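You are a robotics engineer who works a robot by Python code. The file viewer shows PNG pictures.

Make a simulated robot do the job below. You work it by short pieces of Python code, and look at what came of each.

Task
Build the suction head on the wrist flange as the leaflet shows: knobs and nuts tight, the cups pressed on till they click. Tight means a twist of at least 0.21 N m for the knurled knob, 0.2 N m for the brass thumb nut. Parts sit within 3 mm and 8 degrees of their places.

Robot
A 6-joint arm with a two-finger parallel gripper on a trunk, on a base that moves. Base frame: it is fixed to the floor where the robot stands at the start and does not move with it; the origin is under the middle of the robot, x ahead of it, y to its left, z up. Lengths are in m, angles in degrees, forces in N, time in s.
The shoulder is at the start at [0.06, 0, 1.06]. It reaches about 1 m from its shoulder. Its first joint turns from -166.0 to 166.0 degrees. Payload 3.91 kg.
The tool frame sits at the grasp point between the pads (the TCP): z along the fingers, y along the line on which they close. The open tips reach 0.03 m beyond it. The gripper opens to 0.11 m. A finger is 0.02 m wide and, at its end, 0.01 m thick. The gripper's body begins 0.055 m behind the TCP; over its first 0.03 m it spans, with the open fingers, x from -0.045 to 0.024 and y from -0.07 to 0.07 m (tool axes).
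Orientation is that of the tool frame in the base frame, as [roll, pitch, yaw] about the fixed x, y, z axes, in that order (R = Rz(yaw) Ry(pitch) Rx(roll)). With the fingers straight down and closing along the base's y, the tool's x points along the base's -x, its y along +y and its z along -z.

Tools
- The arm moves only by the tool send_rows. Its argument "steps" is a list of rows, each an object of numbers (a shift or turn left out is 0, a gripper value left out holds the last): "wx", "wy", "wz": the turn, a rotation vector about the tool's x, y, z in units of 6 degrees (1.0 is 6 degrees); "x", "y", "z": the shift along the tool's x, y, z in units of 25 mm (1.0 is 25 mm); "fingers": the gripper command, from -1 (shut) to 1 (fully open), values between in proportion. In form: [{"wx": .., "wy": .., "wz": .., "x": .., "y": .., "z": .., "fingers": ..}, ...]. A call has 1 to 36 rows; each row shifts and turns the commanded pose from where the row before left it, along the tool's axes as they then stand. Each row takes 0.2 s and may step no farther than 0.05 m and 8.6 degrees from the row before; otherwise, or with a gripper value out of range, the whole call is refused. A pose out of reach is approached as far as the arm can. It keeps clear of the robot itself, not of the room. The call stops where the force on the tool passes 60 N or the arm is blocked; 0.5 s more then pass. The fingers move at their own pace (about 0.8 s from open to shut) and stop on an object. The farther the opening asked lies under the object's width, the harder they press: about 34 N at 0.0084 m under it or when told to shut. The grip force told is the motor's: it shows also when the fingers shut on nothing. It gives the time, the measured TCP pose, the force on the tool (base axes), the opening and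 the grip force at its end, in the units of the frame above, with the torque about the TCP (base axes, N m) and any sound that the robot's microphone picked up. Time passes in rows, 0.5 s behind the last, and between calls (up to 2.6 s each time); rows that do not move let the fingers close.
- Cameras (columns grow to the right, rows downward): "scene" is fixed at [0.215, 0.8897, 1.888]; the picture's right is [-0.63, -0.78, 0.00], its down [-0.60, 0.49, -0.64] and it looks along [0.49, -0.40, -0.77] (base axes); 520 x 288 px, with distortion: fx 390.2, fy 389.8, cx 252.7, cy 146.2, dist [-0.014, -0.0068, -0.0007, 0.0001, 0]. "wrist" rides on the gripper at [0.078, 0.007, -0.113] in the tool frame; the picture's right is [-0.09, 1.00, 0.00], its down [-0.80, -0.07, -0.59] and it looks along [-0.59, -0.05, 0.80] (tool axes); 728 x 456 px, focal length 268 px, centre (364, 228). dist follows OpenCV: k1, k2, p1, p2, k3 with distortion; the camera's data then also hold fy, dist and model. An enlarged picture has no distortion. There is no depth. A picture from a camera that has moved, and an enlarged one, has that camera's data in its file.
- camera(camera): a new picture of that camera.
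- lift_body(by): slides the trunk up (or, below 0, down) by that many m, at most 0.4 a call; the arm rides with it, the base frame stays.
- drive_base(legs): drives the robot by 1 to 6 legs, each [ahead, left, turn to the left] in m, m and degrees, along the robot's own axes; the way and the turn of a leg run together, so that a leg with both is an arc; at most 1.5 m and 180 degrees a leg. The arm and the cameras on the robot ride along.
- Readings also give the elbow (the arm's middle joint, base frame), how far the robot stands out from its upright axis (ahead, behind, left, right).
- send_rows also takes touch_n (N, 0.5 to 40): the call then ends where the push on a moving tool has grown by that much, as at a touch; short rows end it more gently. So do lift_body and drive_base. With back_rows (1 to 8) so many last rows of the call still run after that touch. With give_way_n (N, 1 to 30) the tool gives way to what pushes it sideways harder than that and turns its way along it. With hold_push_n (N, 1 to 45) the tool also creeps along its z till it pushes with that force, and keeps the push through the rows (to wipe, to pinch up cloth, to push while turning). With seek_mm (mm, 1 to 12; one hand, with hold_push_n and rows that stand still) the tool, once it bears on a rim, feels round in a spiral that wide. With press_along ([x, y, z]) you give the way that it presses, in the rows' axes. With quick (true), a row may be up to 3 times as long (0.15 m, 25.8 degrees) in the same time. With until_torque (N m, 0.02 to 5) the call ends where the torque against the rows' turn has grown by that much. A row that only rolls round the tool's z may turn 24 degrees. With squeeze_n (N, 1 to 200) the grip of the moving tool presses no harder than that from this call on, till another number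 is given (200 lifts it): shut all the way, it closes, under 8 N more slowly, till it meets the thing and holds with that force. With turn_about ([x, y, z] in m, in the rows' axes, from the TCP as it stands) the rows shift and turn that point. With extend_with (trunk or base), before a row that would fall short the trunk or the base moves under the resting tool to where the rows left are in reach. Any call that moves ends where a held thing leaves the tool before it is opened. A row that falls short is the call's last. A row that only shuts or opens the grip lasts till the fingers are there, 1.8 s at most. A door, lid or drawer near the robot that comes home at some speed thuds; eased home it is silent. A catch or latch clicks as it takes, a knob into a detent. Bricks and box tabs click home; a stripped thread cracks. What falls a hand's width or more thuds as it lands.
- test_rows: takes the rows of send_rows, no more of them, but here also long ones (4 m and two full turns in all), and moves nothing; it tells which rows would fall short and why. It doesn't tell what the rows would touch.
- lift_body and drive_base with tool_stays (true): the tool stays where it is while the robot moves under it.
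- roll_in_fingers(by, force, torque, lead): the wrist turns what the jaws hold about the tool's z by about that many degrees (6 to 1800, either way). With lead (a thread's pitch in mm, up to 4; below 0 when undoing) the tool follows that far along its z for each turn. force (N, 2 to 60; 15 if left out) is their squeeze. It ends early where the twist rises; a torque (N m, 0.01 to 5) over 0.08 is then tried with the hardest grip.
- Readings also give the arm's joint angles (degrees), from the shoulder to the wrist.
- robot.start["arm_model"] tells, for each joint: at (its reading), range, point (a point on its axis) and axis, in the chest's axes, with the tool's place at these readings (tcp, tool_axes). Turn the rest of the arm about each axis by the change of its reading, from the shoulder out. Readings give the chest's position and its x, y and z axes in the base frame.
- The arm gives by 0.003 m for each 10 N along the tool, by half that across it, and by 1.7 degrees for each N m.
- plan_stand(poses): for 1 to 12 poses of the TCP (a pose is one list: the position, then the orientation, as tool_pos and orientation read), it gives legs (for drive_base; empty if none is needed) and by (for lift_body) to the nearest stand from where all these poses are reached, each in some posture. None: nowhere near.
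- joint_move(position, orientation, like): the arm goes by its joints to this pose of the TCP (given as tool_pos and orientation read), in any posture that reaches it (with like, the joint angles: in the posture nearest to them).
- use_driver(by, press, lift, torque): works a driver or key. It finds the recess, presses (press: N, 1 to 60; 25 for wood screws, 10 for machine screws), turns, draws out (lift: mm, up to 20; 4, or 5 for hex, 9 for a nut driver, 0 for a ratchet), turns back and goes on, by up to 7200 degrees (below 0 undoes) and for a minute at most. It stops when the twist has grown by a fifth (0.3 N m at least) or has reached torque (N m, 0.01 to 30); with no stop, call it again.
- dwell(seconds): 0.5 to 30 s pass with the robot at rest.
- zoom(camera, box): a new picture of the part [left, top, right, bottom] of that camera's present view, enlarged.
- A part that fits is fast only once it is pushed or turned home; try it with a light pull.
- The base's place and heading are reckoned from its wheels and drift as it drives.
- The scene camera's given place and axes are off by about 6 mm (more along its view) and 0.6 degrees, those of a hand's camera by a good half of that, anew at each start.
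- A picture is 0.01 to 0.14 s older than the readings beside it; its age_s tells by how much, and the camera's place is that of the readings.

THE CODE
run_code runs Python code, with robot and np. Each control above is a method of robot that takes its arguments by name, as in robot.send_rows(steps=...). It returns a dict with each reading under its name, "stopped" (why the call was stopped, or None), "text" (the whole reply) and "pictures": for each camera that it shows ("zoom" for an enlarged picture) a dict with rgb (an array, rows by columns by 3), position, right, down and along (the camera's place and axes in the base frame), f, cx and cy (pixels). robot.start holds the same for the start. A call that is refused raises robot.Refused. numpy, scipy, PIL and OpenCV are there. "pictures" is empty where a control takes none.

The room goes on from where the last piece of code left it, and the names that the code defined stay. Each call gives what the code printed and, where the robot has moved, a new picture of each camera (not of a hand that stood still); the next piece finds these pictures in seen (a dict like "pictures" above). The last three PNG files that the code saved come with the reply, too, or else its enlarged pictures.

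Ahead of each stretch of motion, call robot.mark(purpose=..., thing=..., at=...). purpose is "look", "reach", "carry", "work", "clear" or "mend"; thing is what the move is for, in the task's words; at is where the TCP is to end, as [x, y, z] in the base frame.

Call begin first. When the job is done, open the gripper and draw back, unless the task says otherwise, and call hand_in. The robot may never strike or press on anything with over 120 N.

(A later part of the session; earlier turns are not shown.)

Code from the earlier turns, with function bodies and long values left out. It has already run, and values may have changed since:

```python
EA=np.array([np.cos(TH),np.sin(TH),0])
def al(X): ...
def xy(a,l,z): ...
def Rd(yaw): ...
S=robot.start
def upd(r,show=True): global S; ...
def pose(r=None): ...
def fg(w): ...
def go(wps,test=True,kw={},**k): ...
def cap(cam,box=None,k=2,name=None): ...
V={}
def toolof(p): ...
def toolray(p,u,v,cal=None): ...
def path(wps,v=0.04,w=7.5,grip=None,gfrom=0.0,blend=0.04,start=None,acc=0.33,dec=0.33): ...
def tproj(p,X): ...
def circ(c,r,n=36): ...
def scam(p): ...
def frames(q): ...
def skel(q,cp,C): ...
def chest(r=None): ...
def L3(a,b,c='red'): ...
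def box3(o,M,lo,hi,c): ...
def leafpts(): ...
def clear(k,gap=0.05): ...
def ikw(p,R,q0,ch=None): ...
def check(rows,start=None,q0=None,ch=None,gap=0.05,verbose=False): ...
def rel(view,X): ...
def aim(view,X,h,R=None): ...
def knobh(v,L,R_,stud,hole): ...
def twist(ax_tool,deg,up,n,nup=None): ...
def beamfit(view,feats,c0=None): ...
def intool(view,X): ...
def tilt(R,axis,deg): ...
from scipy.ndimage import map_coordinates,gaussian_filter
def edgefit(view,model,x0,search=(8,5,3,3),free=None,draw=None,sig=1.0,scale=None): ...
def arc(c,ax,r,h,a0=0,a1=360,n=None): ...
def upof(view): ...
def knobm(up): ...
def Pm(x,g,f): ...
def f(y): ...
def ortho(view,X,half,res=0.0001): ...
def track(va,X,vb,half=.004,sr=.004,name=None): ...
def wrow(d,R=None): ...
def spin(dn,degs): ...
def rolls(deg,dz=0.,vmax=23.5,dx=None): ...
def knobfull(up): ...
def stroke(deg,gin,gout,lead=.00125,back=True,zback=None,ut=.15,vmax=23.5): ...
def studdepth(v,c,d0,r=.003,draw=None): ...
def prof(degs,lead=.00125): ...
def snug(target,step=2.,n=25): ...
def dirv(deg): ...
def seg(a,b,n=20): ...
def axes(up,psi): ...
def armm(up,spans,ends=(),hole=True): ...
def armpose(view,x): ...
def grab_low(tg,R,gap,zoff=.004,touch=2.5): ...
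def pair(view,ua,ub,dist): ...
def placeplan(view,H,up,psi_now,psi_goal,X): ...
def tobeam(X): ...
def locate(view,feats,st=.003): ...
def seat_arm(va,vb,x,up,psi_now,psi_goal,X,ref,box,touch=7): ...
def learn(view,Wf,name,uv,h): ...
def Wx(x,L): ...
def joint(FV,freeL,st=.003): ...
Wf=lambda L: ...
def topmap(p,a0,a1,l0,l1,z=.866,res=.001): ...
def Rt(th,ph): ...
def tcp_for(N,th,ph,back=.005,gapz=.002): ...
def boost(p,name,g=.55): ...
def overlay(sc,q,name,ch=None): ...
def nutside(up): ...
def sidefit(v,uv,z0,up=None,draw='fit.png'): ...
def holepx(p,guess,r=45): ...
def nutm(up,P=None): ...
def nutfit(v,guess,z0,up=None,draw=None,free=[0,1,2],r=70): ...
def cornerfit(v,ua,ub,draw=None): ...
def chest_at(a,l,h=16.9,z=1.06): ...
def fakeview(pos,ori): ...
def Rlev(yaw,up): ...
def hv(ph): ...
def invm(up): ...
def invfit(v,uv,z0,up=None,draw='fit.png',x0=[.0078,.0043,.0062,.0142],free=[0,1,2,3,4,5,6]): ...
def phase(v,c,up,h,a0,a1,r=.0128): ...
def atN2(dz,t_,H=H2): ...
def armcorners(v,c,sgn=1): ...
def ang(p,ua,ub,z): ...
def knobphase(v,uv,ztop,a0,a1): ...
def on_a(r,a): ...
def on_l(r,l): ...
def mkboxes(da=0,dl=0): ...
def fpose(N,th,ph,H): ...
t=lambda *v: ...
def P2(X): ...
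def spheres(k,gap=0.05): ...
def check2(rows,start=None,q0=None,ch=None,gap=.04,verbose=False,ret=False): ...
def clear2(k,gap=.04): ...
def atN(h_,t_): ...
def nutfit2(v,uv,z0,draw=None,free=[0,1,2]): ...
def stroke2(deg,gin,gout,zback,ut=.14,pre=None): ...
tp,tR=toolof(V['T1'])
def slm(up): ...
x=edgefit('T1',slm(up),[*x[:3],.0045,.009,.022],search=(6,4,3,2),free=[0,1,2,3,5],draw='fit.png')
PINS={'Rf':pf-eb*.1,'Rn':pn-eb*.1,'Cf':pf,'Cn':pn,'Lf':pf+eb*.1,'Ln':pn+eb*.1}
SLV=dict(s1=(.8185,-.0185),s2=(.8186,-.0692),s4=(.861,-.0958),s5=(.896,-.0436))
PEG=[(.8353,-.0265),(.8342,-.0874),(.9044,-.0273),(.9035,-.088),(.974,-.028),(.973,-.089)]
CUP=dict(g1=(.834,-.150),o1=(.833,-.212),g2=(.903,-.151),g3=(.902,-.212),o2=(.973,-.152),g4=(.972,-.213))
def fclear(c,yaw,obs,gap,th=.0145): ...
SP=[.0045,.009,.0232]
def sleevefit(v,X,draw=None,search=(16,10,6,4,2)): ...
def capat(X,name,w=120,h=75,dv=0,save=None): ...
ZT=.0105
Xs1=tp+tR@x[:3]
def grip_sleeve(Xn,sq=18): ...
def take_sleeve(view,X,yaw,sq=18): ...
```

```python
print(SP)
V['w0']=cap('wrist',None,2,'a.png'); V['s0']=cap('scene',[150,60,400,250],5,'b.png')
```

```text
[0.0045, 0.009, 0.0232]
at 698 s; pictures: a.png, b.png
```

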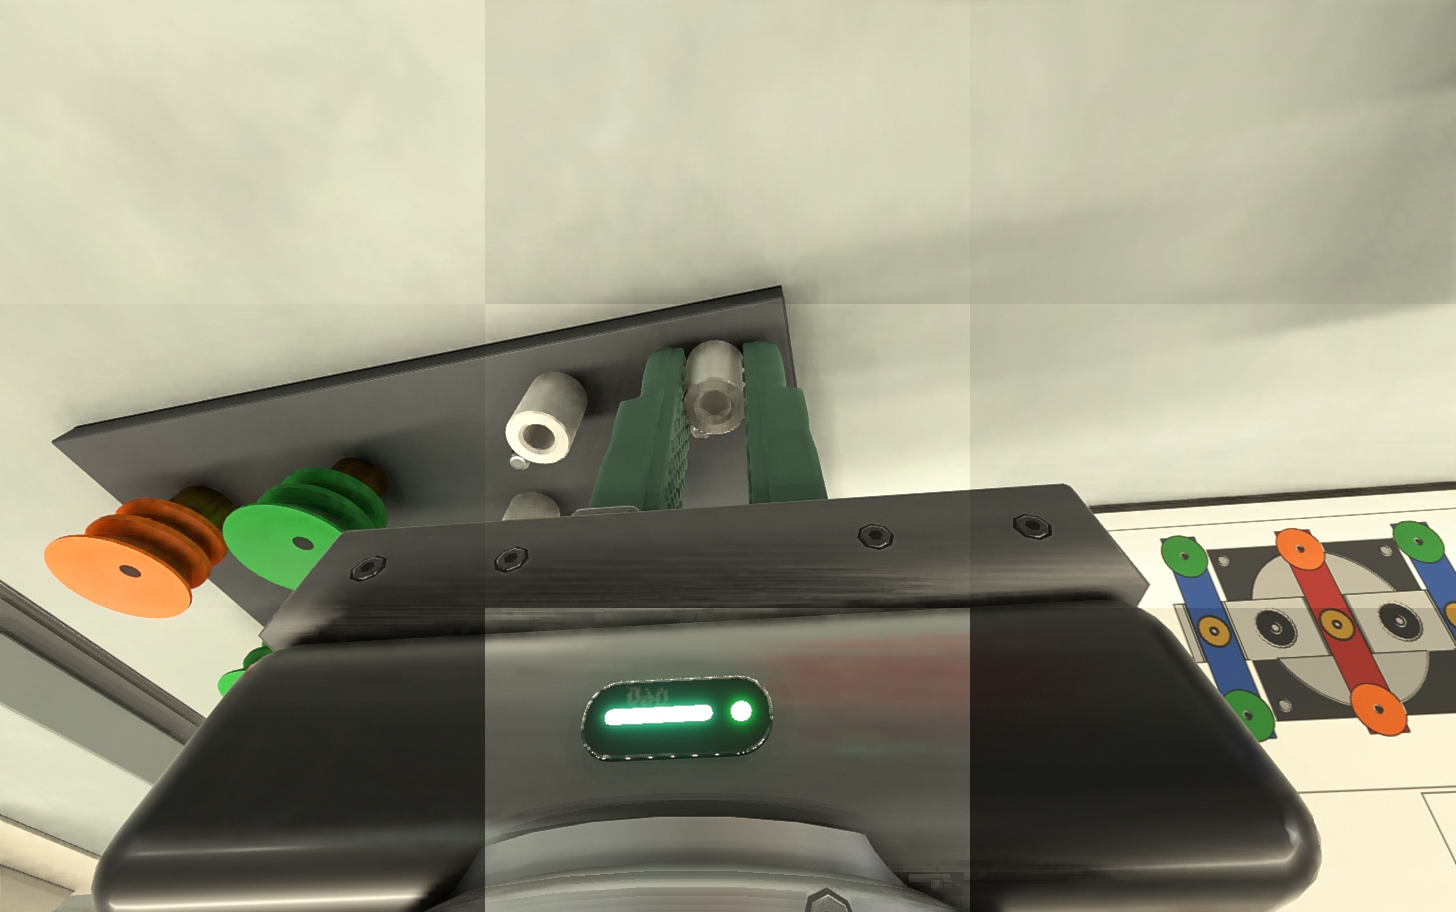

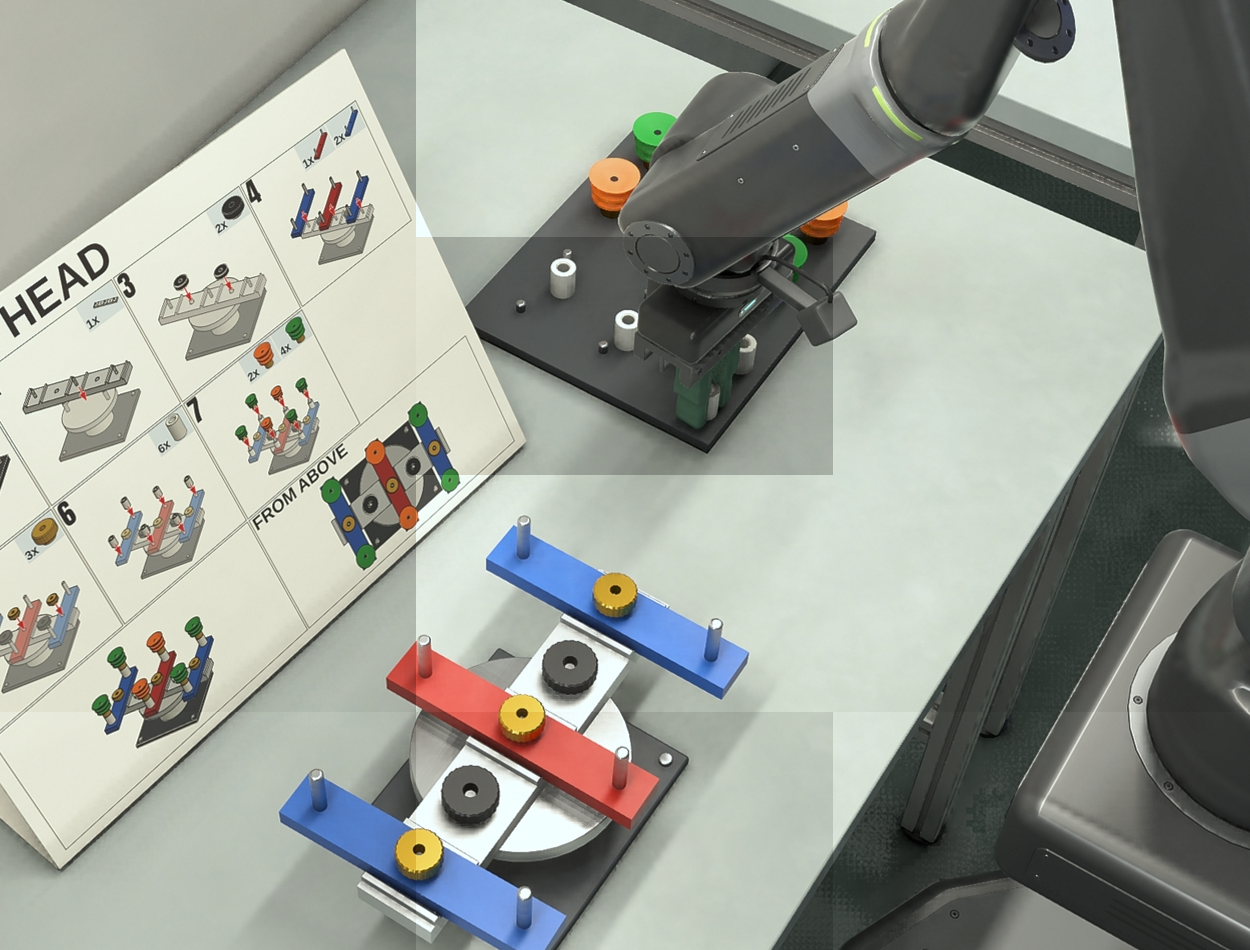

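```python
def run(rows,**kw):
    for i in range(0,len(rows),36):
        r=upd(robot.send_rows(steps=rows[i:i+36],**kw),show=(i+36>=len(rows)))
        if r['stopped']: print('STOPPED',r['stopped']);break
    return r
def liftrows(h,wps,v0=.018,v=.036,blend=.05,w=7.5,grip=None,gfrom=0.):
    p,R=pose();R=Rd(S['orientation'][2]);q=p+[0,0,h]
    return path([(q,R)],v=v0,acc=.25,dec=9)+path(wps,start=(q,R),v=v,acc=.4,blend=blend,w=w,grip=grip,gfrom=gfrom)
hs=np.array([.001,0,.0105])
P=PINS['Rf'];R=Rd(195);hov=P+[0,0,.0345+.028]-R@[hs[0],hs[1],0]
p,_=pose()
rows=liftrows(.05,[([p[0],p[1],1.04],None),(hov,R)],blend=.06)
check(rows,gap=.018);print(robot.test_rows(steps=rows)['text'])
robot.mark(purpose='carry',thing='white sleeve',at=[float(x) for x in P+[0,0,.001]])
r=run(rows)
capat(P,'H',w=120,h=75,dv=10,save='h.png')
```

```text
rows 16 leaf/wall/table [(0.105, 'finger', 0), (0.409, 'wrist', 14), (0.097, 'body', 0)] ik 0.0 dq 5.1 q [-31.  29.   0.  90.   0.  61.  33.]
every row is in reach
t 702.9 stop None pos [0.7327, 0.4312, 1.0395] ori [-179.9, 0.5, -164.6] F [0.2, 0.0, 0.1] Tq [-0.01, -0.03, 0.0] gap 0.0162 16.7 q [-31.8, 28.3, 0.0, 90.8, -0.4, 60.5, 33.1]
  > joints allow a turn about the tool's z of: [140.0, -200.0]
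  > stops so far: 1, the hardest at 74 N
at 703 s; pictures: scene, wrist, h.png
```

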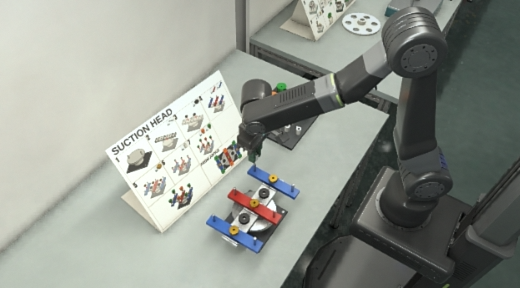

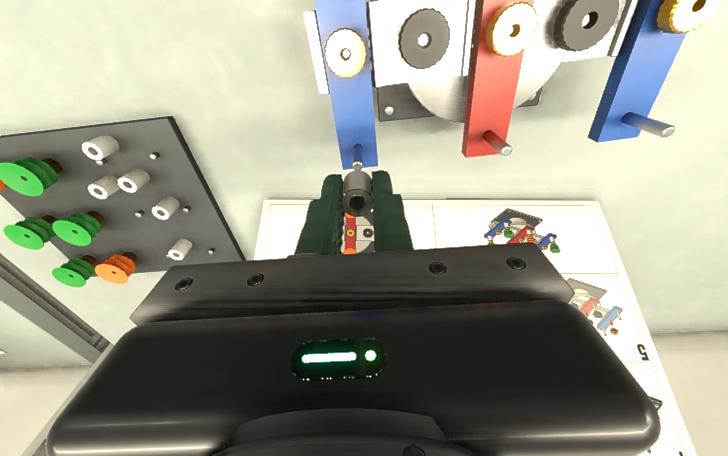

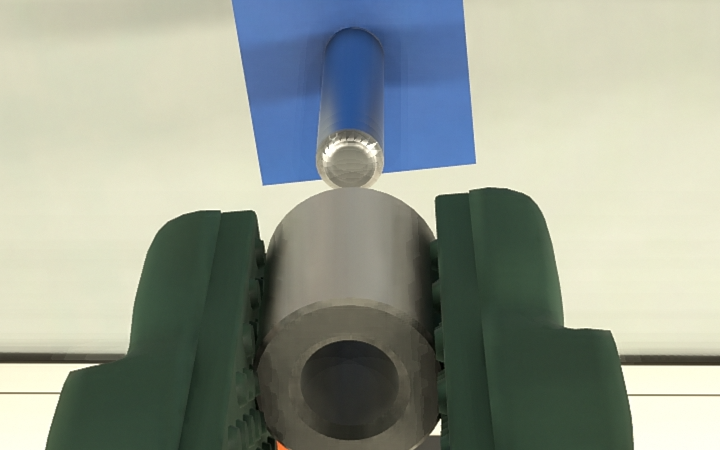

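```python
def pinmodel(up,sg):
    def m(x):
        c=x[:3];e=np.array([-sg,x[3]*10,0.]);e-=up*(e@up);e/=np.linalg.norm(e);w=np.cross(up,e);b=c-up*x[4]
        return [arc(c,up,.004,-.001,-125,125),seg(b+w*.015+e*.015,b+w*.015-e*.012,25),seg(b-w*.015+e*.015,b-w*.015-e*.012,25),
                seg(b+e*.017+w*.014,b+e*.017+w*.007,10),seg(b+e*.017-w*.014,b+e*.017-w*.007,10)]
    return m
up=upof('H');c0=intool('H',P);print(c0)
o,d=toolray(V['H'],350,158);c0=o+d*(c0[2]-o[2])/d[2];print(c0)
x=edgefit('H',pinmodel(up,1),[*c0,0.003,.034],search=(10,6,4,3),draw='fit.png')
x=edgefit('H',pinmodel(up,1),[*c0,0.003,.034],search=(10,6,4,3),free=[0,1,2,3])
tp,tR=toolof(V['H']);print(al(tp+tR@x[:3]),al(P))
hs=sleevefit('H',tp+tR@hs,draw='fit2.png')
V['Hw']=cap('wrist',[300,0,728,200],4,'hw.png')
```

```text
[-0.0008 -0.0014  0.0619]
[ 0.0008 -0.0009  0.0619]
fit [-0.0001 -0.0011  0.0621  0.0021  0.0345] sd [0.0001 0.     0.0002 0.0001 0.0001] n 120 / 133 med 0.23
fit [-0.0003 -0.0011  0.0628  0.0022  0.034 ] sd [0.0001 0.     0.0002 0.0002] n 122 / 133 med 0.32
[0.8273 0.2001 0.9763] [0.8277 0.1998 0.9772]
fit [ 0.0002 -0.0002  0.0118  0.0045  0.009   0.0232] sd [0.0001 0.     0.0001] n 151 / 213 med 0.5
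sleeve top in tool [ 0.0002 -0.0002  0.0118] world [0.8263 0.2011 1.0273]
at 703 s; pictures: fit.png, fit2.png, hw.png
```

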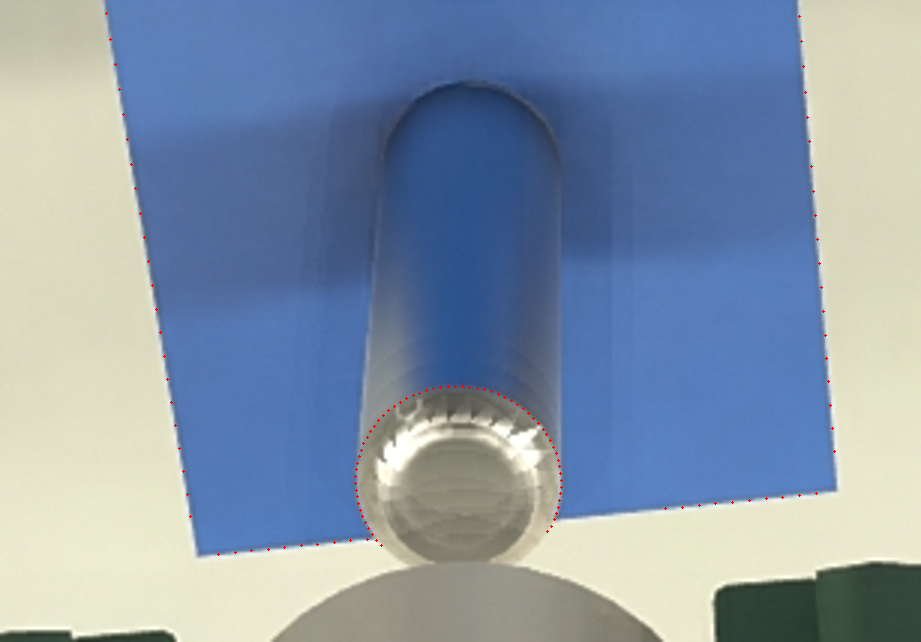

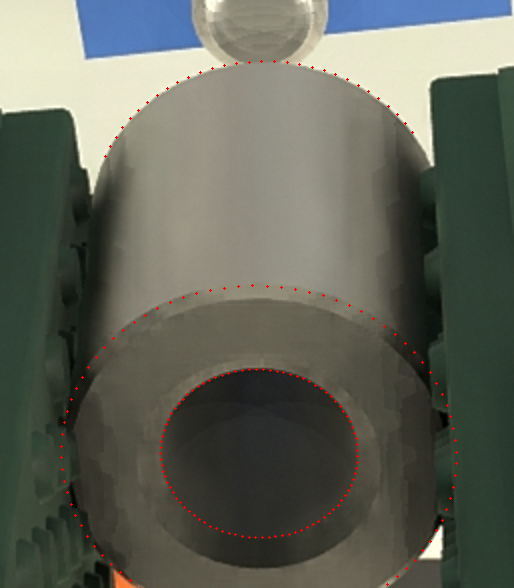

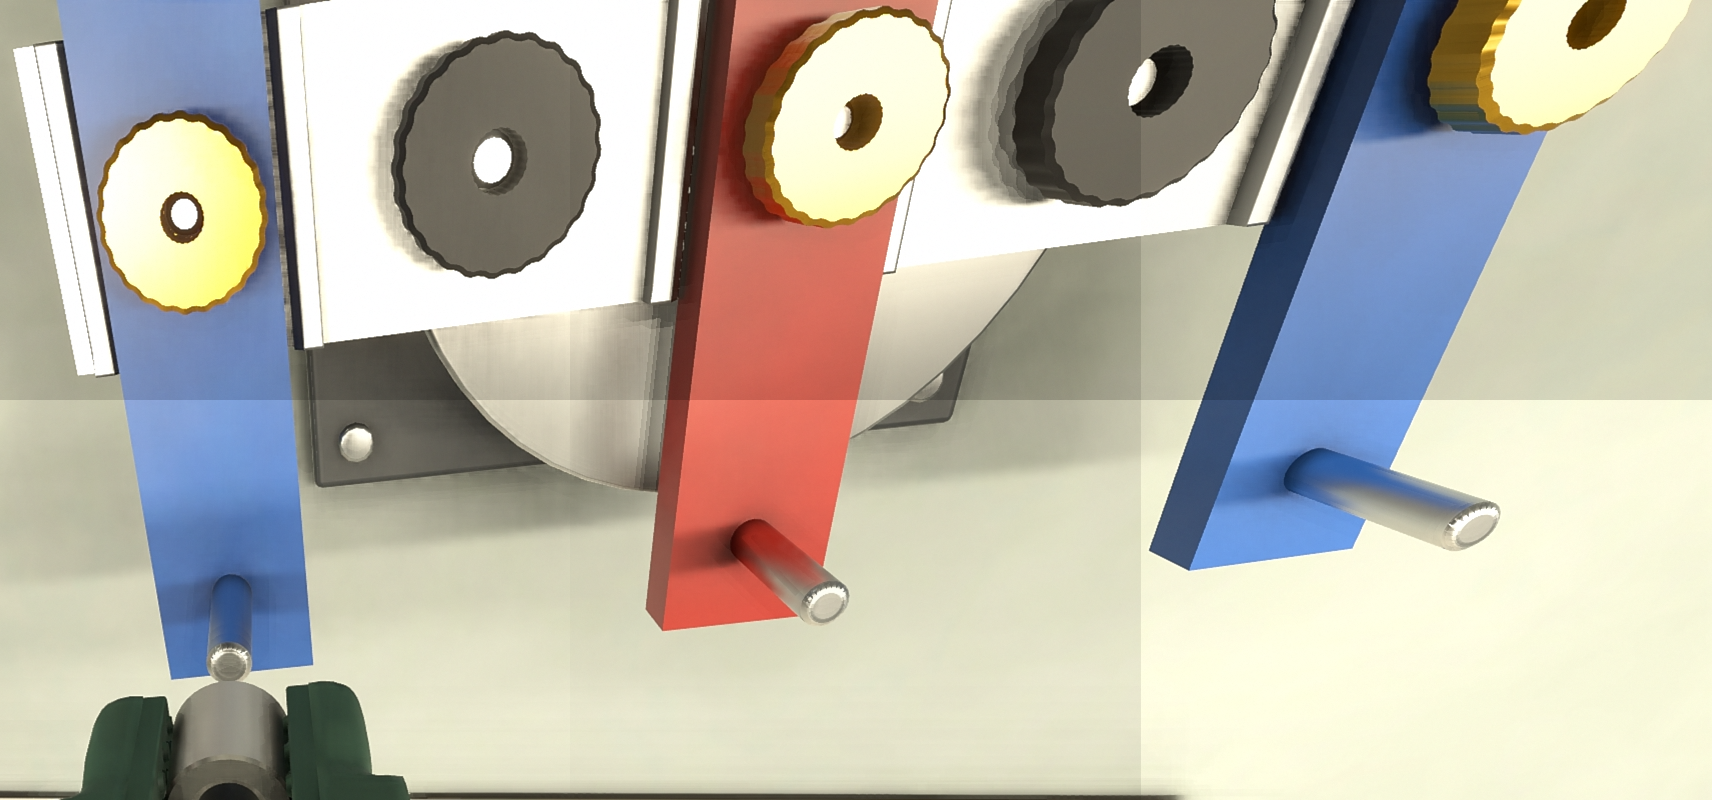

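```python
def lower(dxy,dzs,nl=3,**kw):
    "straight down in world axes; the side shift is done in the first rows"
    R=pose()[1];rows=[wrow([dxy[0]/nl*(i<nl),dxy[1]/nl*(i<nl),-dz],R) for i,dz in enumerate(dzs)]
    return upd(robot.send_rows(steps=rows,**kw))
def sleeve_down(view,pin,hs):
    tp,tR=toolof(V[view]);d=tR@(pin-hs)+[0,0,.024];gap=-d[2];print('delta',al(d))
    z0=pose()[0][2]
    n=int(np.ceil((gap-.004)/.005));dz=[(gap-.004)/n]*n+[.003]*3+[.005]*5+[.002]*5
    r=lower(d,dz,touch_n=5)
    print('went',z0-r['tool_pos'][2],'expected',gap+.034)
    return r
r=sleeve_down('H',x[:3],hs)
capat(pose()[0]+[0,0,-.02],'D',save='d.png')
```

```text
delta [ 0.0009 -0.001  -0.0269]
t 705.2 stop stopped in row 9: the force on the tool changed by as much as was asked; the commanded pose now lies on the row's line, as far along as the tool got pos [0.7353, 0.4331, 1.0106] ori [-179.8, 0.4, -164.6] F [-0.6, -2.3, 0.1] Tq [-0.04, 0.08, -0.06] gap 0.0162 16.7 q [-31.7, 31.0, 0.0, 92.3, -0.5, 56.4, 33.0]
  > joints allow a turn about the tool's z of: [140.0, -200.0]
  > stops so far: 1, the hardest at 74 N
  > stopped in row 9: the force on the tool changed by as much as was asked; the commanded pose now lies on the row's line, as far along as the tool got
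went 0.028900000000000148 expected 0.06094730499325123
at 705 s; pictures: scene, wrist, d.png
```

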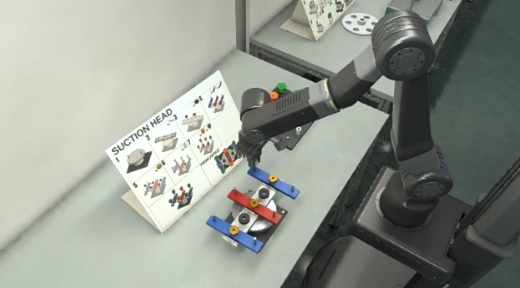

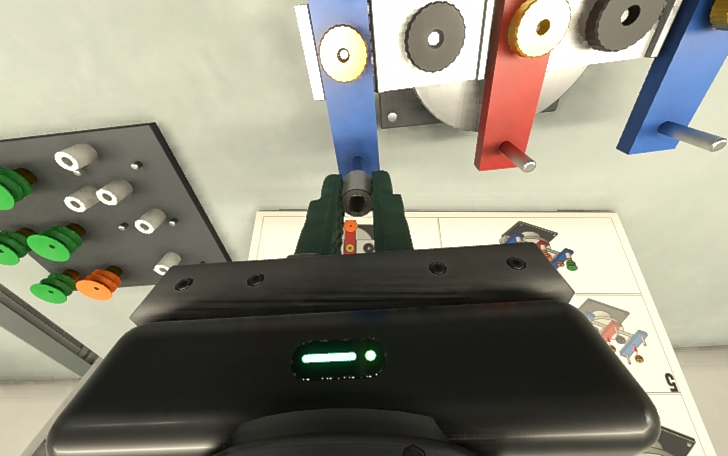

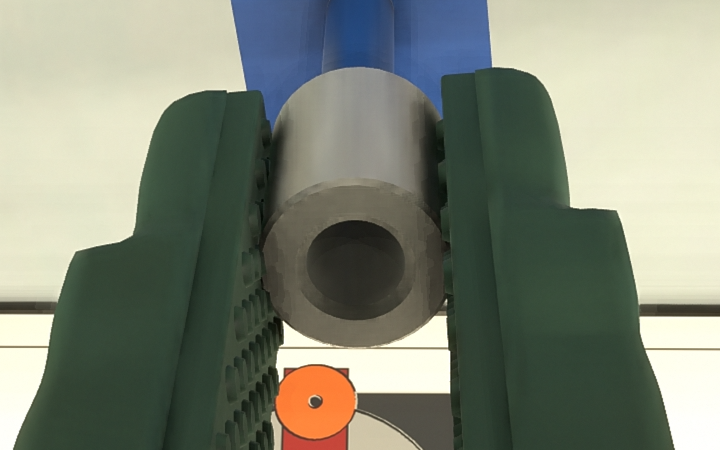

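```python
capat(P,'D',w=120,h=75,dv=-5)
up=upof('D');c0=intool('D',tp+tR@x[:3]);print('pred',c0)
def basemodel(up):
    def m(x):
        b=x[:3]-up*.034;e=np.array([-1,x[3]*10,0.]);e-=up*(e@up);e/=np.linalg.norm(e);w=np.cross(up,e)
        return [arc(b,up,.004,0,-75,75),seg(b+w*.015+e*.003,b+w*.015-e*.02,25),seg(b-w*.015+e*.003,b-w*.015-e*.02,25)]
    return m
y=edgefit('D',basemodel(up),[*c0,.002],search=(12,6,4,3),free=[0,1,3],draw='fit.png')
h2=sleevefit('D',toolof(V['D'])[0]+toolof(V['D'])[1]@hs,draw='fit2.png')
print(toolof(V['H'])[0],toolof(V['D'])[0])
```

```text
pred [0.0018 0.0011 0.0338]
fit [ 0.0009 -0.0006  0.0338  0.0023] sd [0.     0.     0.0003] n 74 / 88 med 0.49
fit [ 0.0004 -0.0002  0.0116  0.0045  0.009   0.0232] sd [0.0001 0.     0.0001] n 168 / 213 med 0.42
sleeve top in tool [ 0.0004 -0.0002  0.0116] world [0.8285 0.1988 0.9986]
[0.7322 0.4329 1.0391] [0.7351 0.4314 1.0102]
at 705 s; pictures: fit.png, fit2.png
```

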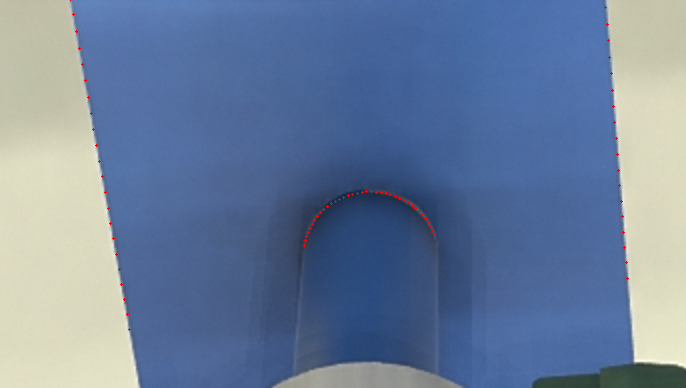

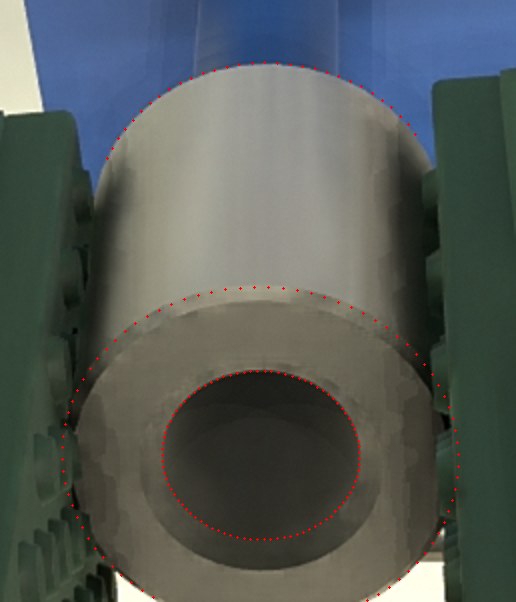

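```python
z0=pose()[0][2]
r=lower([-.0003,-.0009],[.003]+[.005]*5+[.002]*4,nl=1,touch_n=8)
print(z0-r['tool_pos'][2])
capat(pose()[0]+[0,0,-.02],'D',save='d.png')
```

```text
t 707.4 stop None pos [0.7339, 0.4311, 0.9777] ori [-180.0, 0.4, -164.6] F [-0.9, 1.7, 4.9] Tq [0.06, 0.09, 0.02] gap 0.0162 16.7 q [-31.4, 34.0, 0.0, 94.2, -0.3, 51.4, 32.7]
  > joints allow a turn about the tool's z of: [140.0, -200.0]
  > stops so far: 1, the hardest at 74 N
0.03289999999999993
at 707 s; pictures: scene, wrist, d.png
```

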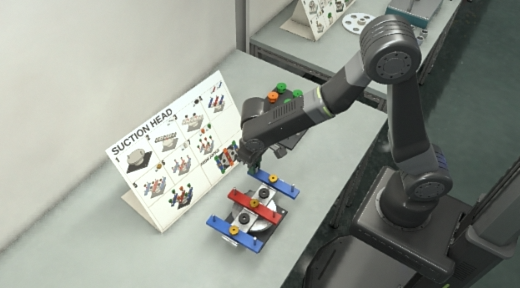

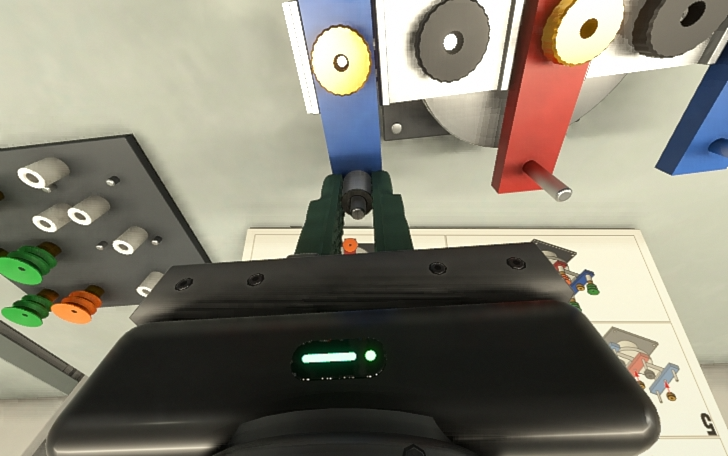

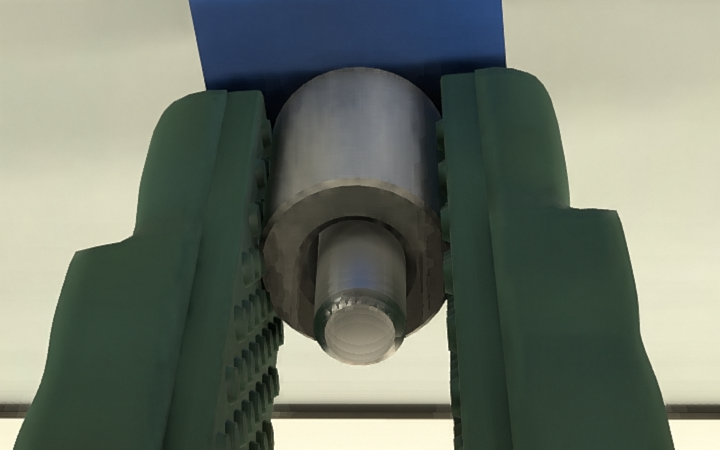

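```python
PINS['Rf']=np.array([.7341,.4316,.9766])
SL=dict(SLV);del SL['s1']
print(PEG)
def obsfor(k): return [(v,.009) for kk,v in SL.items() if kk!=k]+[(v,.02) for v in CUP.values()]+[(p[0] if len(np.shape(p[0])) else p,.003) for p in PEG]
for k in SL:
    print(k,[(y,round(1000*fclear(np.array(SL[k]),y,obsfor(k),.031))) for y in range(150,300,10)])
```

```text
[(0.8353, -0.0265), (0.8342, -0.0874), (0.9044, -0.0273), (0.9035, -0.088), (0.974, -0.028), (0.973, -0.089)]
s2 [(150, 1), (160, 5), (170, 10), (180, 8), (190, 5), (200, 2), (210, -2), (220, -3), (230, -3), (240, -3), (250, -3), (260, -3), (270, 0), (280, 0), (290, 0)]
s4 [(150, 9), (160, 7), (170, 1), (180, -2), (190, -2), (200, -1), (210, -2), (220, -3), (230, -1), (240, 1), (250, -3), (260, -3), (270, -3), (280, -3), (290, -3)]
s5 [(150, -3), (160, -3), (170, -3), (180, -3), (190, -3), (200, -3), (210, -1), (220, 3), (230, 6), (240, 9), (250, 12), (260, 12), (270, 7), (280, 3), (290, 1)]
s3 [(150, 1), (160, 4), (170, 1), (180, -2), (190, -2), (200, -1), (210, -2), (220, -3), (230, -1), (240, 4), (250, 4), (260, 6), (270, 3), (280, 0), (290, 0)]
s6 [(150, 3), (160, 1), (170, 2), (180, 2), (190, 1), (200, -3), (210, -3), (220, -2), (230, -3), (240, -3), (250, 2), (260, 7), (270, 10), (280, 13), (290, 16)]
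at 707 s; pictures: none, as the robot has not moved
```

```python
def leave_and_hover(X,yaw,thing,gap=.031,gap2=None,up=1.035,hz=.045,via=[],z_in=None,zt=None):
    zt=ZT if zt is None else zt
    p,R=pose();R=Rd(S['orientation'][2])
    robot.mark(purpose='clear',thing=thing[0],at=[float(p[0]),float(p[1]),up])
    r=upd(robot.send_rows(steps=[{'fingers':fg(gap)}]),show=False);print('gap',r['finger_gap'],r['wrist_force'])
    assert r['finger_gap']>gap-.003
    robot.mark(purpose='reach',thing=thing[1],at=[float(c) for c in X+[0,0,zt]])
    hov=X+[0,0,zt+hz]
    z_in=z_in or hov[2]+.04
    wps=[([p[0],p[1],up+.012],R)]+[(v,None) for v in via]+[([hov[0],hov[1],z_in],Rd(yaw)),(hov,None)]
    rows=path(wps,v=.04,blend=.022,grip=gap2,gfrom=.3)
    check(rows,gap=gap2 or gap)
    t=robot.test_rows(steps=rows);assert 'every row is in reach' in t['text'],t['text']
    return run(rows)
X=xy(*SL['s2'],.891)
r=leave_and_hover(X,174,('white sleeve','white sleeve'))
capat(X,'H',dv=0,save='h.png')
c=sleevefit('H',X,draw='fit.png')
V['s0']=cap('scene',[230,150,310,210],6,'b.png')
```

```text
gap 0.0311 [-0.5, 0.1, 0.5]
rows 13 leaf/wall/table [(0.124, 'finger', 0), (0.41, 'body', 0), (0.139, 'body', 12)] ik 0.0 dq 5.0 q [  3.  35.   0. 101.   0.  44.  19.]
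t 712.2 stop None pos [0.8012, 0.1735, 0.9435] ori [179.8, -0.2, 173.8] F [0.0, 0.2, 0.6] Tq [0.01, -0.01, -0.02] gap 0.0311 0.0 q [3.0, 34.5, 0.0, 101.5, 0.4, 44.0, 19.3]
  > joints allow a turn about the tool's z of: [150.0, -190.0]
  > stops so far: 1, the hardest at 74 N
fit [-0.0024 -0.0006  0.0524  0.0045  0.009   0.0232] sd [0.     0.     0.0001] n 201 / 213 med 0.24
sleeve top in tool [-0.0024 -0.0006  0.0524] world [ 0.8187 -0.0699  0.8915]
at 712 s; pictures: scene, wrist, h.png, fit.png, b.png
```

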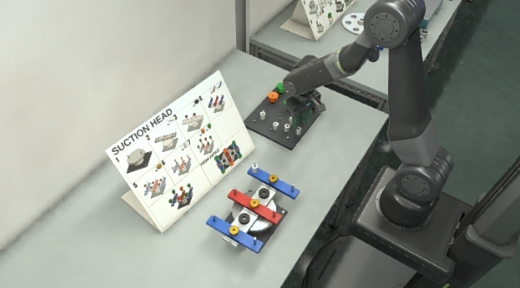

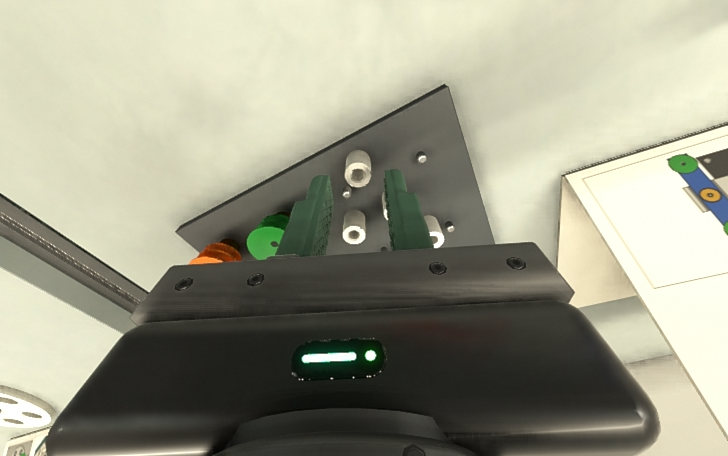

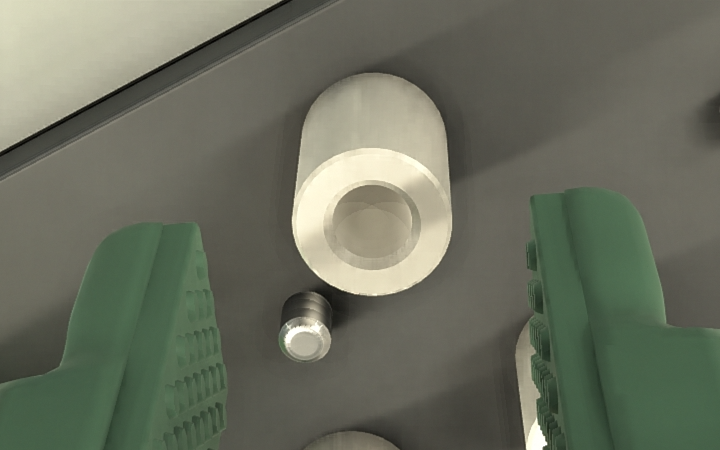

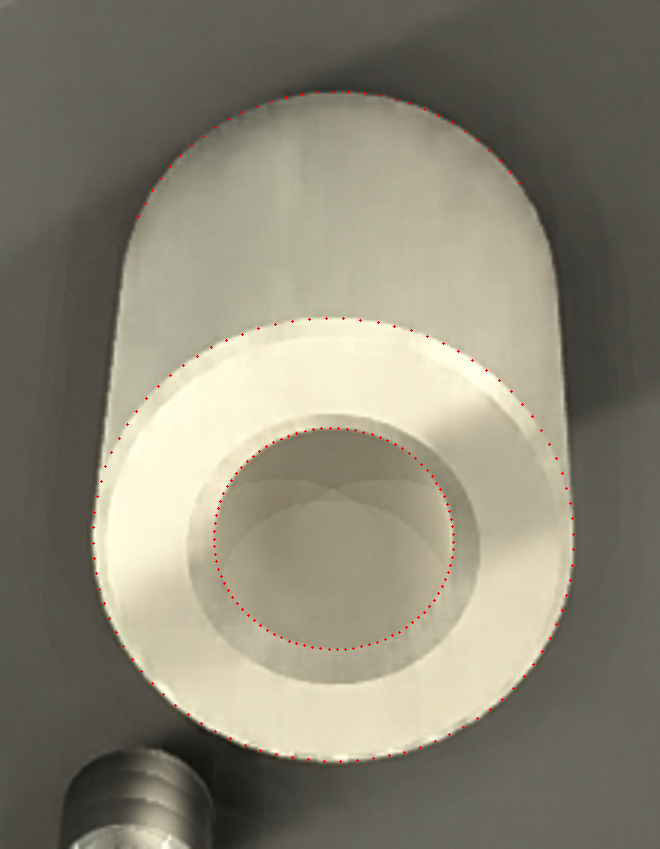

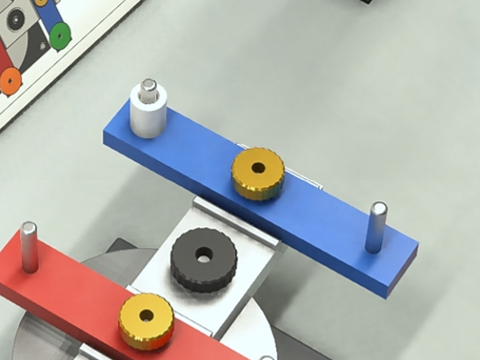

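```python
def W(view,c):
    tp,tR=toolof(V[view]);return tp+tR@np.asarray(c)
hs=take_sleeve('H',W('H',c),174)
```

```text
t 713.5 stop None pos [0.8038, 0.1731, 0.9017] ori [-179.9, 0.2, 173.8] F [0.6, -0.2, -0.9] Tq [0.03, 0.04, 0.03] gap 0.0311 0.1 q [2.9, 39.9, 0.0, 102.6, -0.2, 37.3, 19.8]
  > joints allow a turn about the tool's z of: [150.0, -190.0]
  > stops so far: 1, the hardest at 74 N
fit [ 0.0003 -0.0011  0.0107  0.0045  0.009   0.0232] sd [0. 0. 0.] n 194 / 213 med 0.2
sleeve top in tool [ 0.0003 -0.0011  0.0107] world [ 0.8184 -0.0692  0.8915]
t 714.9 stop None pos [0.8032, 0.1711, 0.9022] ori [-179.9, 0.0, 173.7] F [-0.4, 0.2, 0.2] Tq [0.04, 0.0, -0.02] gap 0.0171 16.4 q [2.9, 39.8, 0.0, 102.6, -0.2, 37.6, 19.7]
  > joints allow a turn about the tool's z of: [150.0, -190.0]
  > stops so far: 1, the hardest at 74 N
fit [0.0002 0.     0.0106 0.0045 0.009  0.0232] sd [0.     0.     0.0001] n 189 / 213 med 0.21
sleeve top in tool [0.0002 0.     0.0106] world [ 0.8177 -0.0692  0.891 ]
at 715 s; pictures: scene, wrist, n3.png, fit.png
```

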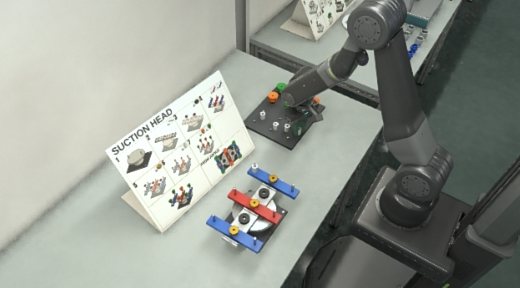

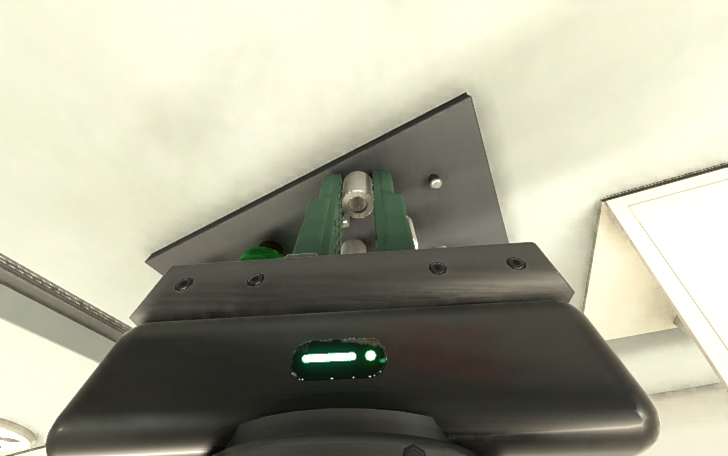

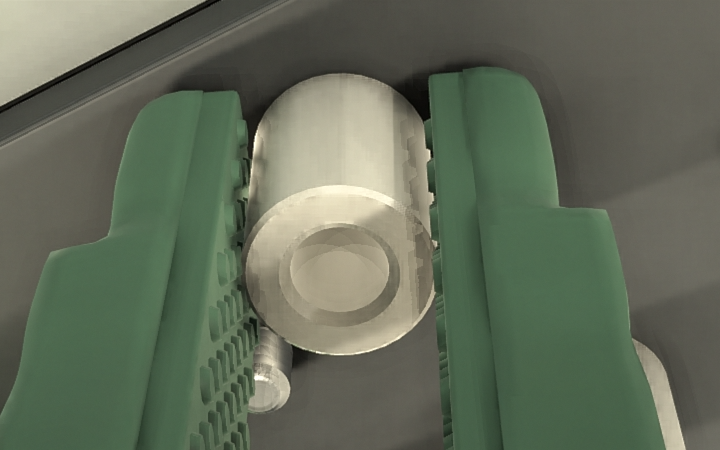

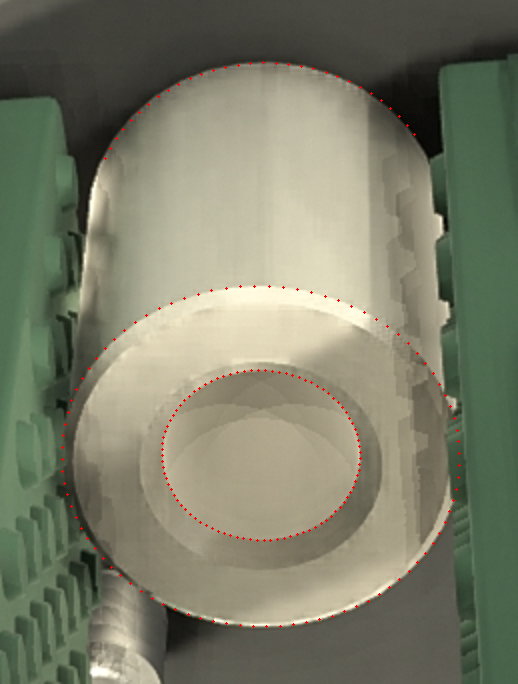

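```python
def pinfit(v,X,sg,draw='fit.png'):
    up=upof(v);c0=intool(v,X);tR=toolof(V[v])[1];e=tR.T@(EA*sg);s0=e[1]/abs(e[0])/10
    m=pinmodel(up,sg);p=V[v]
    im=np.log(p['rgb'].astype(float)+25);g=sum(np.hypot(*np.gradient(gaussian_filter(im[...,k],2.))) for k in range(3));g=np.minimum(g,.06)
    P=np.concatenate([tproj(p,L) for L in m([*c0,s0,.034])]);best=(-1,0,0)
    for du in range(-45,46,2):
        for dv in range(-45,46,2):
            s=map_coordinates(g,[P[:,1]+dv,P[:,0]+du],order=0,mode='constant').mean()
            if s>best[0]: best=(s,du,dv)
    o,d=toolray(p,*(tproj(p,c0)+best[1:]));c0=o+d*(c0[2]-o[2])/d[2]
    x=edgefit(v,m,[*c0,s0,.0342],search=(8,5,4,3),free=[0,1,2,3],draw=draw)
    print('pin in tool',x[:3],'world',al(W(v,x[:3])));return x[:3]
def carry_sleeve(k,hs,yaw=195,via=[]):
    P=PINS[k];R=Rd(yaw);hov=P+[0,0,.0355+.030]-R@[hs[0],hs[1],0]
    p,_=pose()
    rows=liftrows(.05,[([p[0],p[1],1.04],None)]+[(v,None) for v in via]+[(hov,R)],blend=.06,v=.04)
    check(rows,gap=.018);t=robot.test_rows(steps=rows);assert 'every row is in reach' in t['text'],t['text']
    robot.mark(purpose='carry',thing='white sleeve',at=[float(x) for x in P+[0,0,.001]])
    r=run(rows);assert not r['stopped']
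    capat(P,'H',w=120,h=75,dv=8)
    pin=pinfit('H',P,1 if k[1]=='f' else -1)
    h=sleevefit('H',W('H',hs),draw='fit2.png')
    return pin,h
pin,hs=carry_sleeve('Cf',hs)
```

```text
rows 19 leaf/wall/table [(0.134, 'body', 0), (0.407, 'wrist', 18), (0.098, 'body', 0)] ik 0.0 dq 5.4 q [-41.  33.   0.  82.   0.  65.  42.]
t 719.9 stop None pos [0.701, 0.5283, 1.0431] ori [180.0, 0.2, -164.7] F [0.0, 0.1, 0.3] Tq [-0.02, 0.03, 0.03] gap 0.016 16.9 q [-41.6, 33.2, 0.0, 82.2, -0.1, 64.6, 42.8]
  > joints allow a turn about the tool's z of: [130.0, -210.0]
  > stops so far: 1, the hardest at 74 N
fit [-0.0039 -0.0007  0.0662  0.0029  0.0342] sd [0.0001 0.     0.0002 0.0001] n 121 / 133 med 0.27
pin in tool [-0.0039 -0.0007  0.0662] world [0.8282 0.2991 0.9762]
fit [-0.001  -0.0001  0.0114  0.0045  0.009   0.0232] sd [0.     0.     0.0001] n 165 / 213 med 0.27
sleeve top in tool [-0.001  -0.0001  0.0114] world [0.8251 0.2998 1.031 ]
at 720 s; pictures: scene, wrist, fit.png, fit2.png
```

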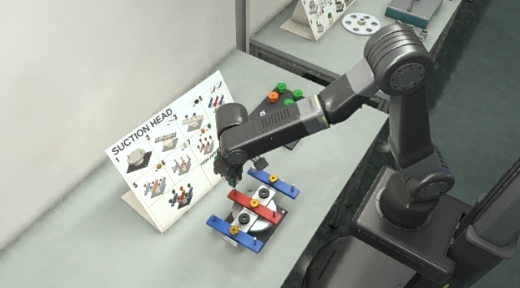

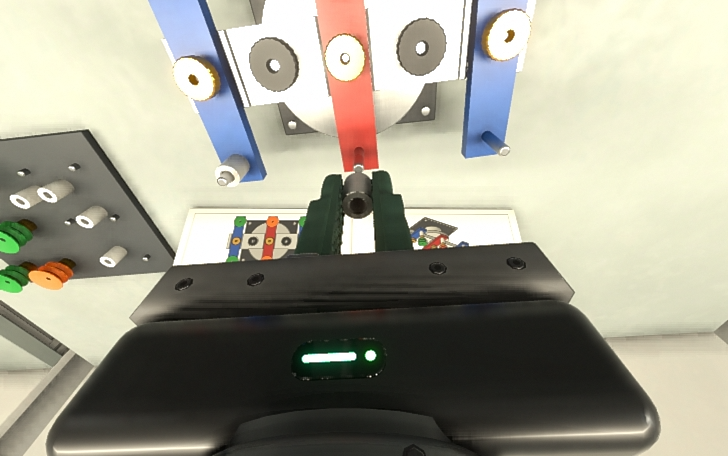

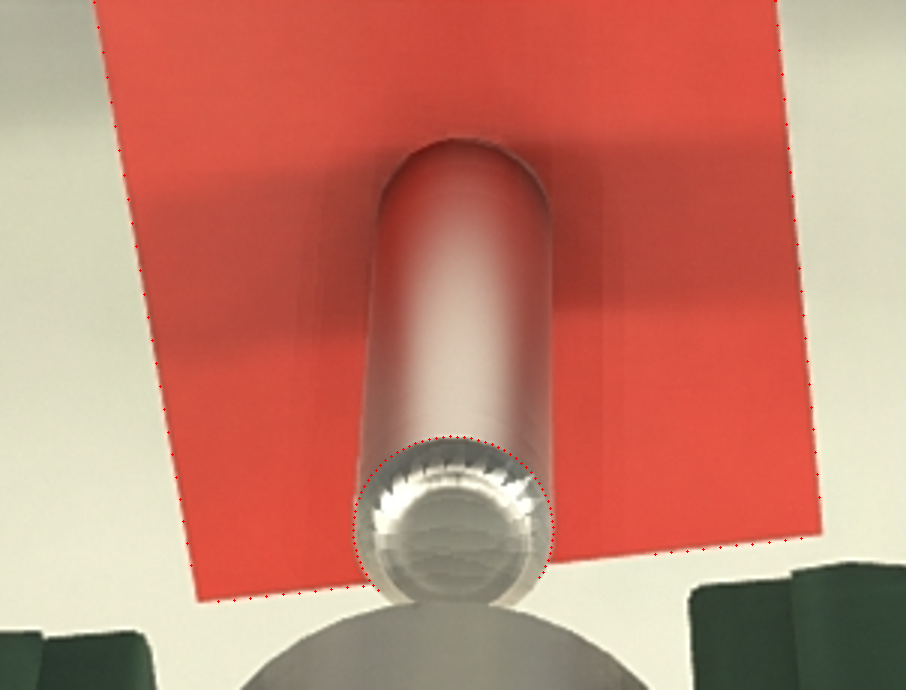

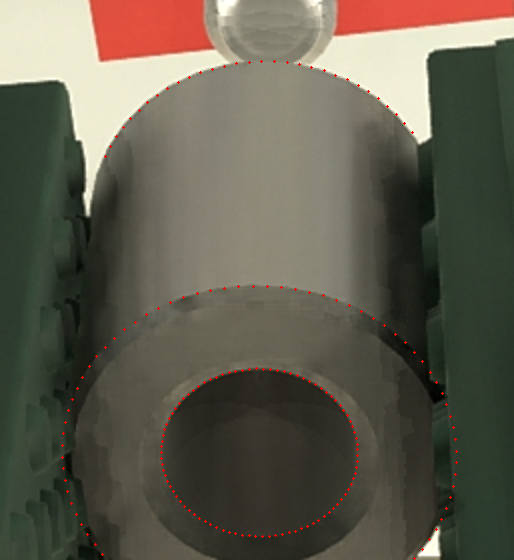

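```python
def sleeve_down(view,pin,hs,bias=(0,0)):
    tp,tR=toolof(V[view]);d=tR@(pin-hs)+[0,0,.024]+xy(*bias,0);gap=-d[2];print('delta',al(d))
    z0=pose()[0][2]
    n=int(np.ceil((gap-.004)/.005));dz=[(gap-.004)/n]*n+[.003]*3+[.005]*5+[.002]*5
    r=lower(d,dz,touch_n=8)
    print('went',z0-r['tool_pos'][2],'expected',gap+.034)
    capat(pose()[0]+[0,0,-.02],'D',save='d.png')
    return r
r=sleeve_down('H',pin,np.array([-.0006,0,.0108]),bias=(-.0012,-.0004))
```

```text
delta [ 0.0022 -0.0012 -0.0314]
t 722.3 stop stopped in row 10: the force on the tool changed by as much as was asked; the commanded pose now lies on the row's line, as far along as the tool got pos [0.7057, 0.5274, 1.0114] ori [180.0, 0.2, -164.7] F [-0.4, 0.6, 1.4] Tq [0.04, -0.01, -0.03] gap 0.016 16.7 q [-41.2, 35.9, 0.0, 83.7, -0.1, 60.3, 42.3]
  > joints allow a turn about the tool's z of: [130.0, -210.0]
  > stops so far: 1, the hardest at 74 N
  > stopped in row 10: the force on the tool changed by as much as was asked; the commanded pose now lies on the row's line, as far along as the tool got
went 0.03169999999999984 expected 0.06536525473452366
at 722 s; pictures: scene, wrist, d.png
```

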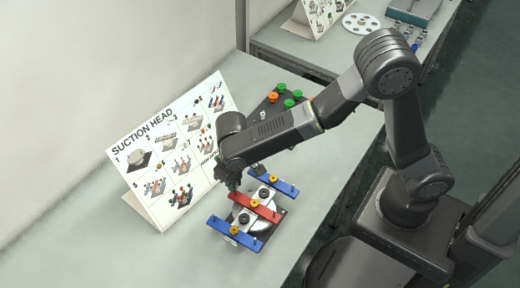

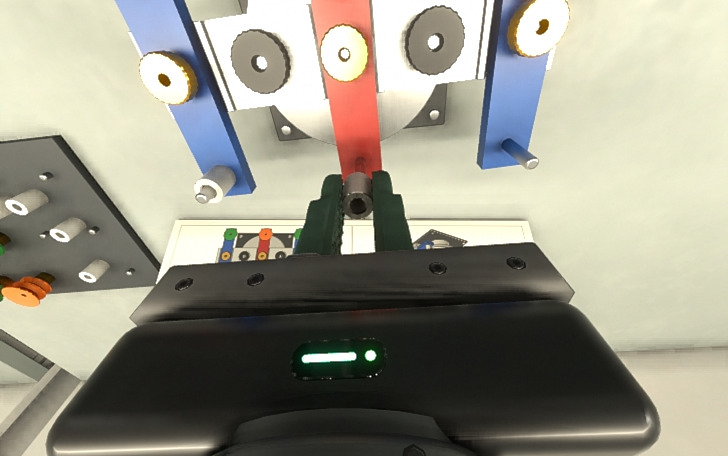

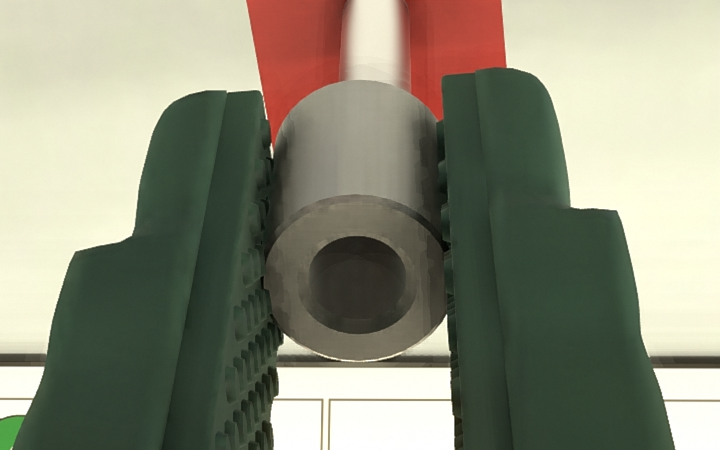

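```python
def basefit(v,X,sg=1):
    up=upof(v);c0=intool(v,X);tR=toolof(V[v])[1];e=tR.T@(EA*sg);s0=e[1]/abs(e[0])/10
    def m(x):
        b=x[:3]-up*.0342;e=np.array([-sg,x[3]*10,0.]);e-=up*(e@up);e/=np.linalg.norm(e);w=np.cross(up,e)
        lo,hi=(.003,-.02) if sg>0 else (-.003,.015)
        return [arc(b,up,.004,0,-75,75),seg(b+w*.015+e*lo,b+w*.015+e*hi,25),seg(b-w*.015+e*lo,b-w*.015+e*hi,25)]
    return edgefit(v,m,[*c0,s0],search=(20,10,6,4,3),free=[0,1,3],draw='fit.png')[:3]
Pw=W('H',pin)
capat(Pw,'D',w=120,h=75,dv=-5);print('pred',intool('D',Pw))
y=basefit('D',Pw)
h2=sleevefit('D',W('D',hs),draw='fit2.png')
print(al(toolof(V['H'])[0]),al(toolof(V['D'])[0]))
```

```text
pred [-0.0007  0.0007  0.0359]
fit [-0.0005  0.0012  0.0359  0.0034] sd [0.     0.     0.0004] n 76 / 88 med 0.99
fit [-0.0007 -0.0001  0.0106  0.0045  0.009   0.0232] sd [0.0001 0.     0.0001] n 162 / 213 med 0.55
sleeve top in tool [-0.0007 -0.0001  0.0106] world [0.828  0.2983 1.0015]
[0.8241 0.3    1.0424] [0.8273 0.2984 1.0121]
at 722 s; pictures: fit.png, fit2.png
```

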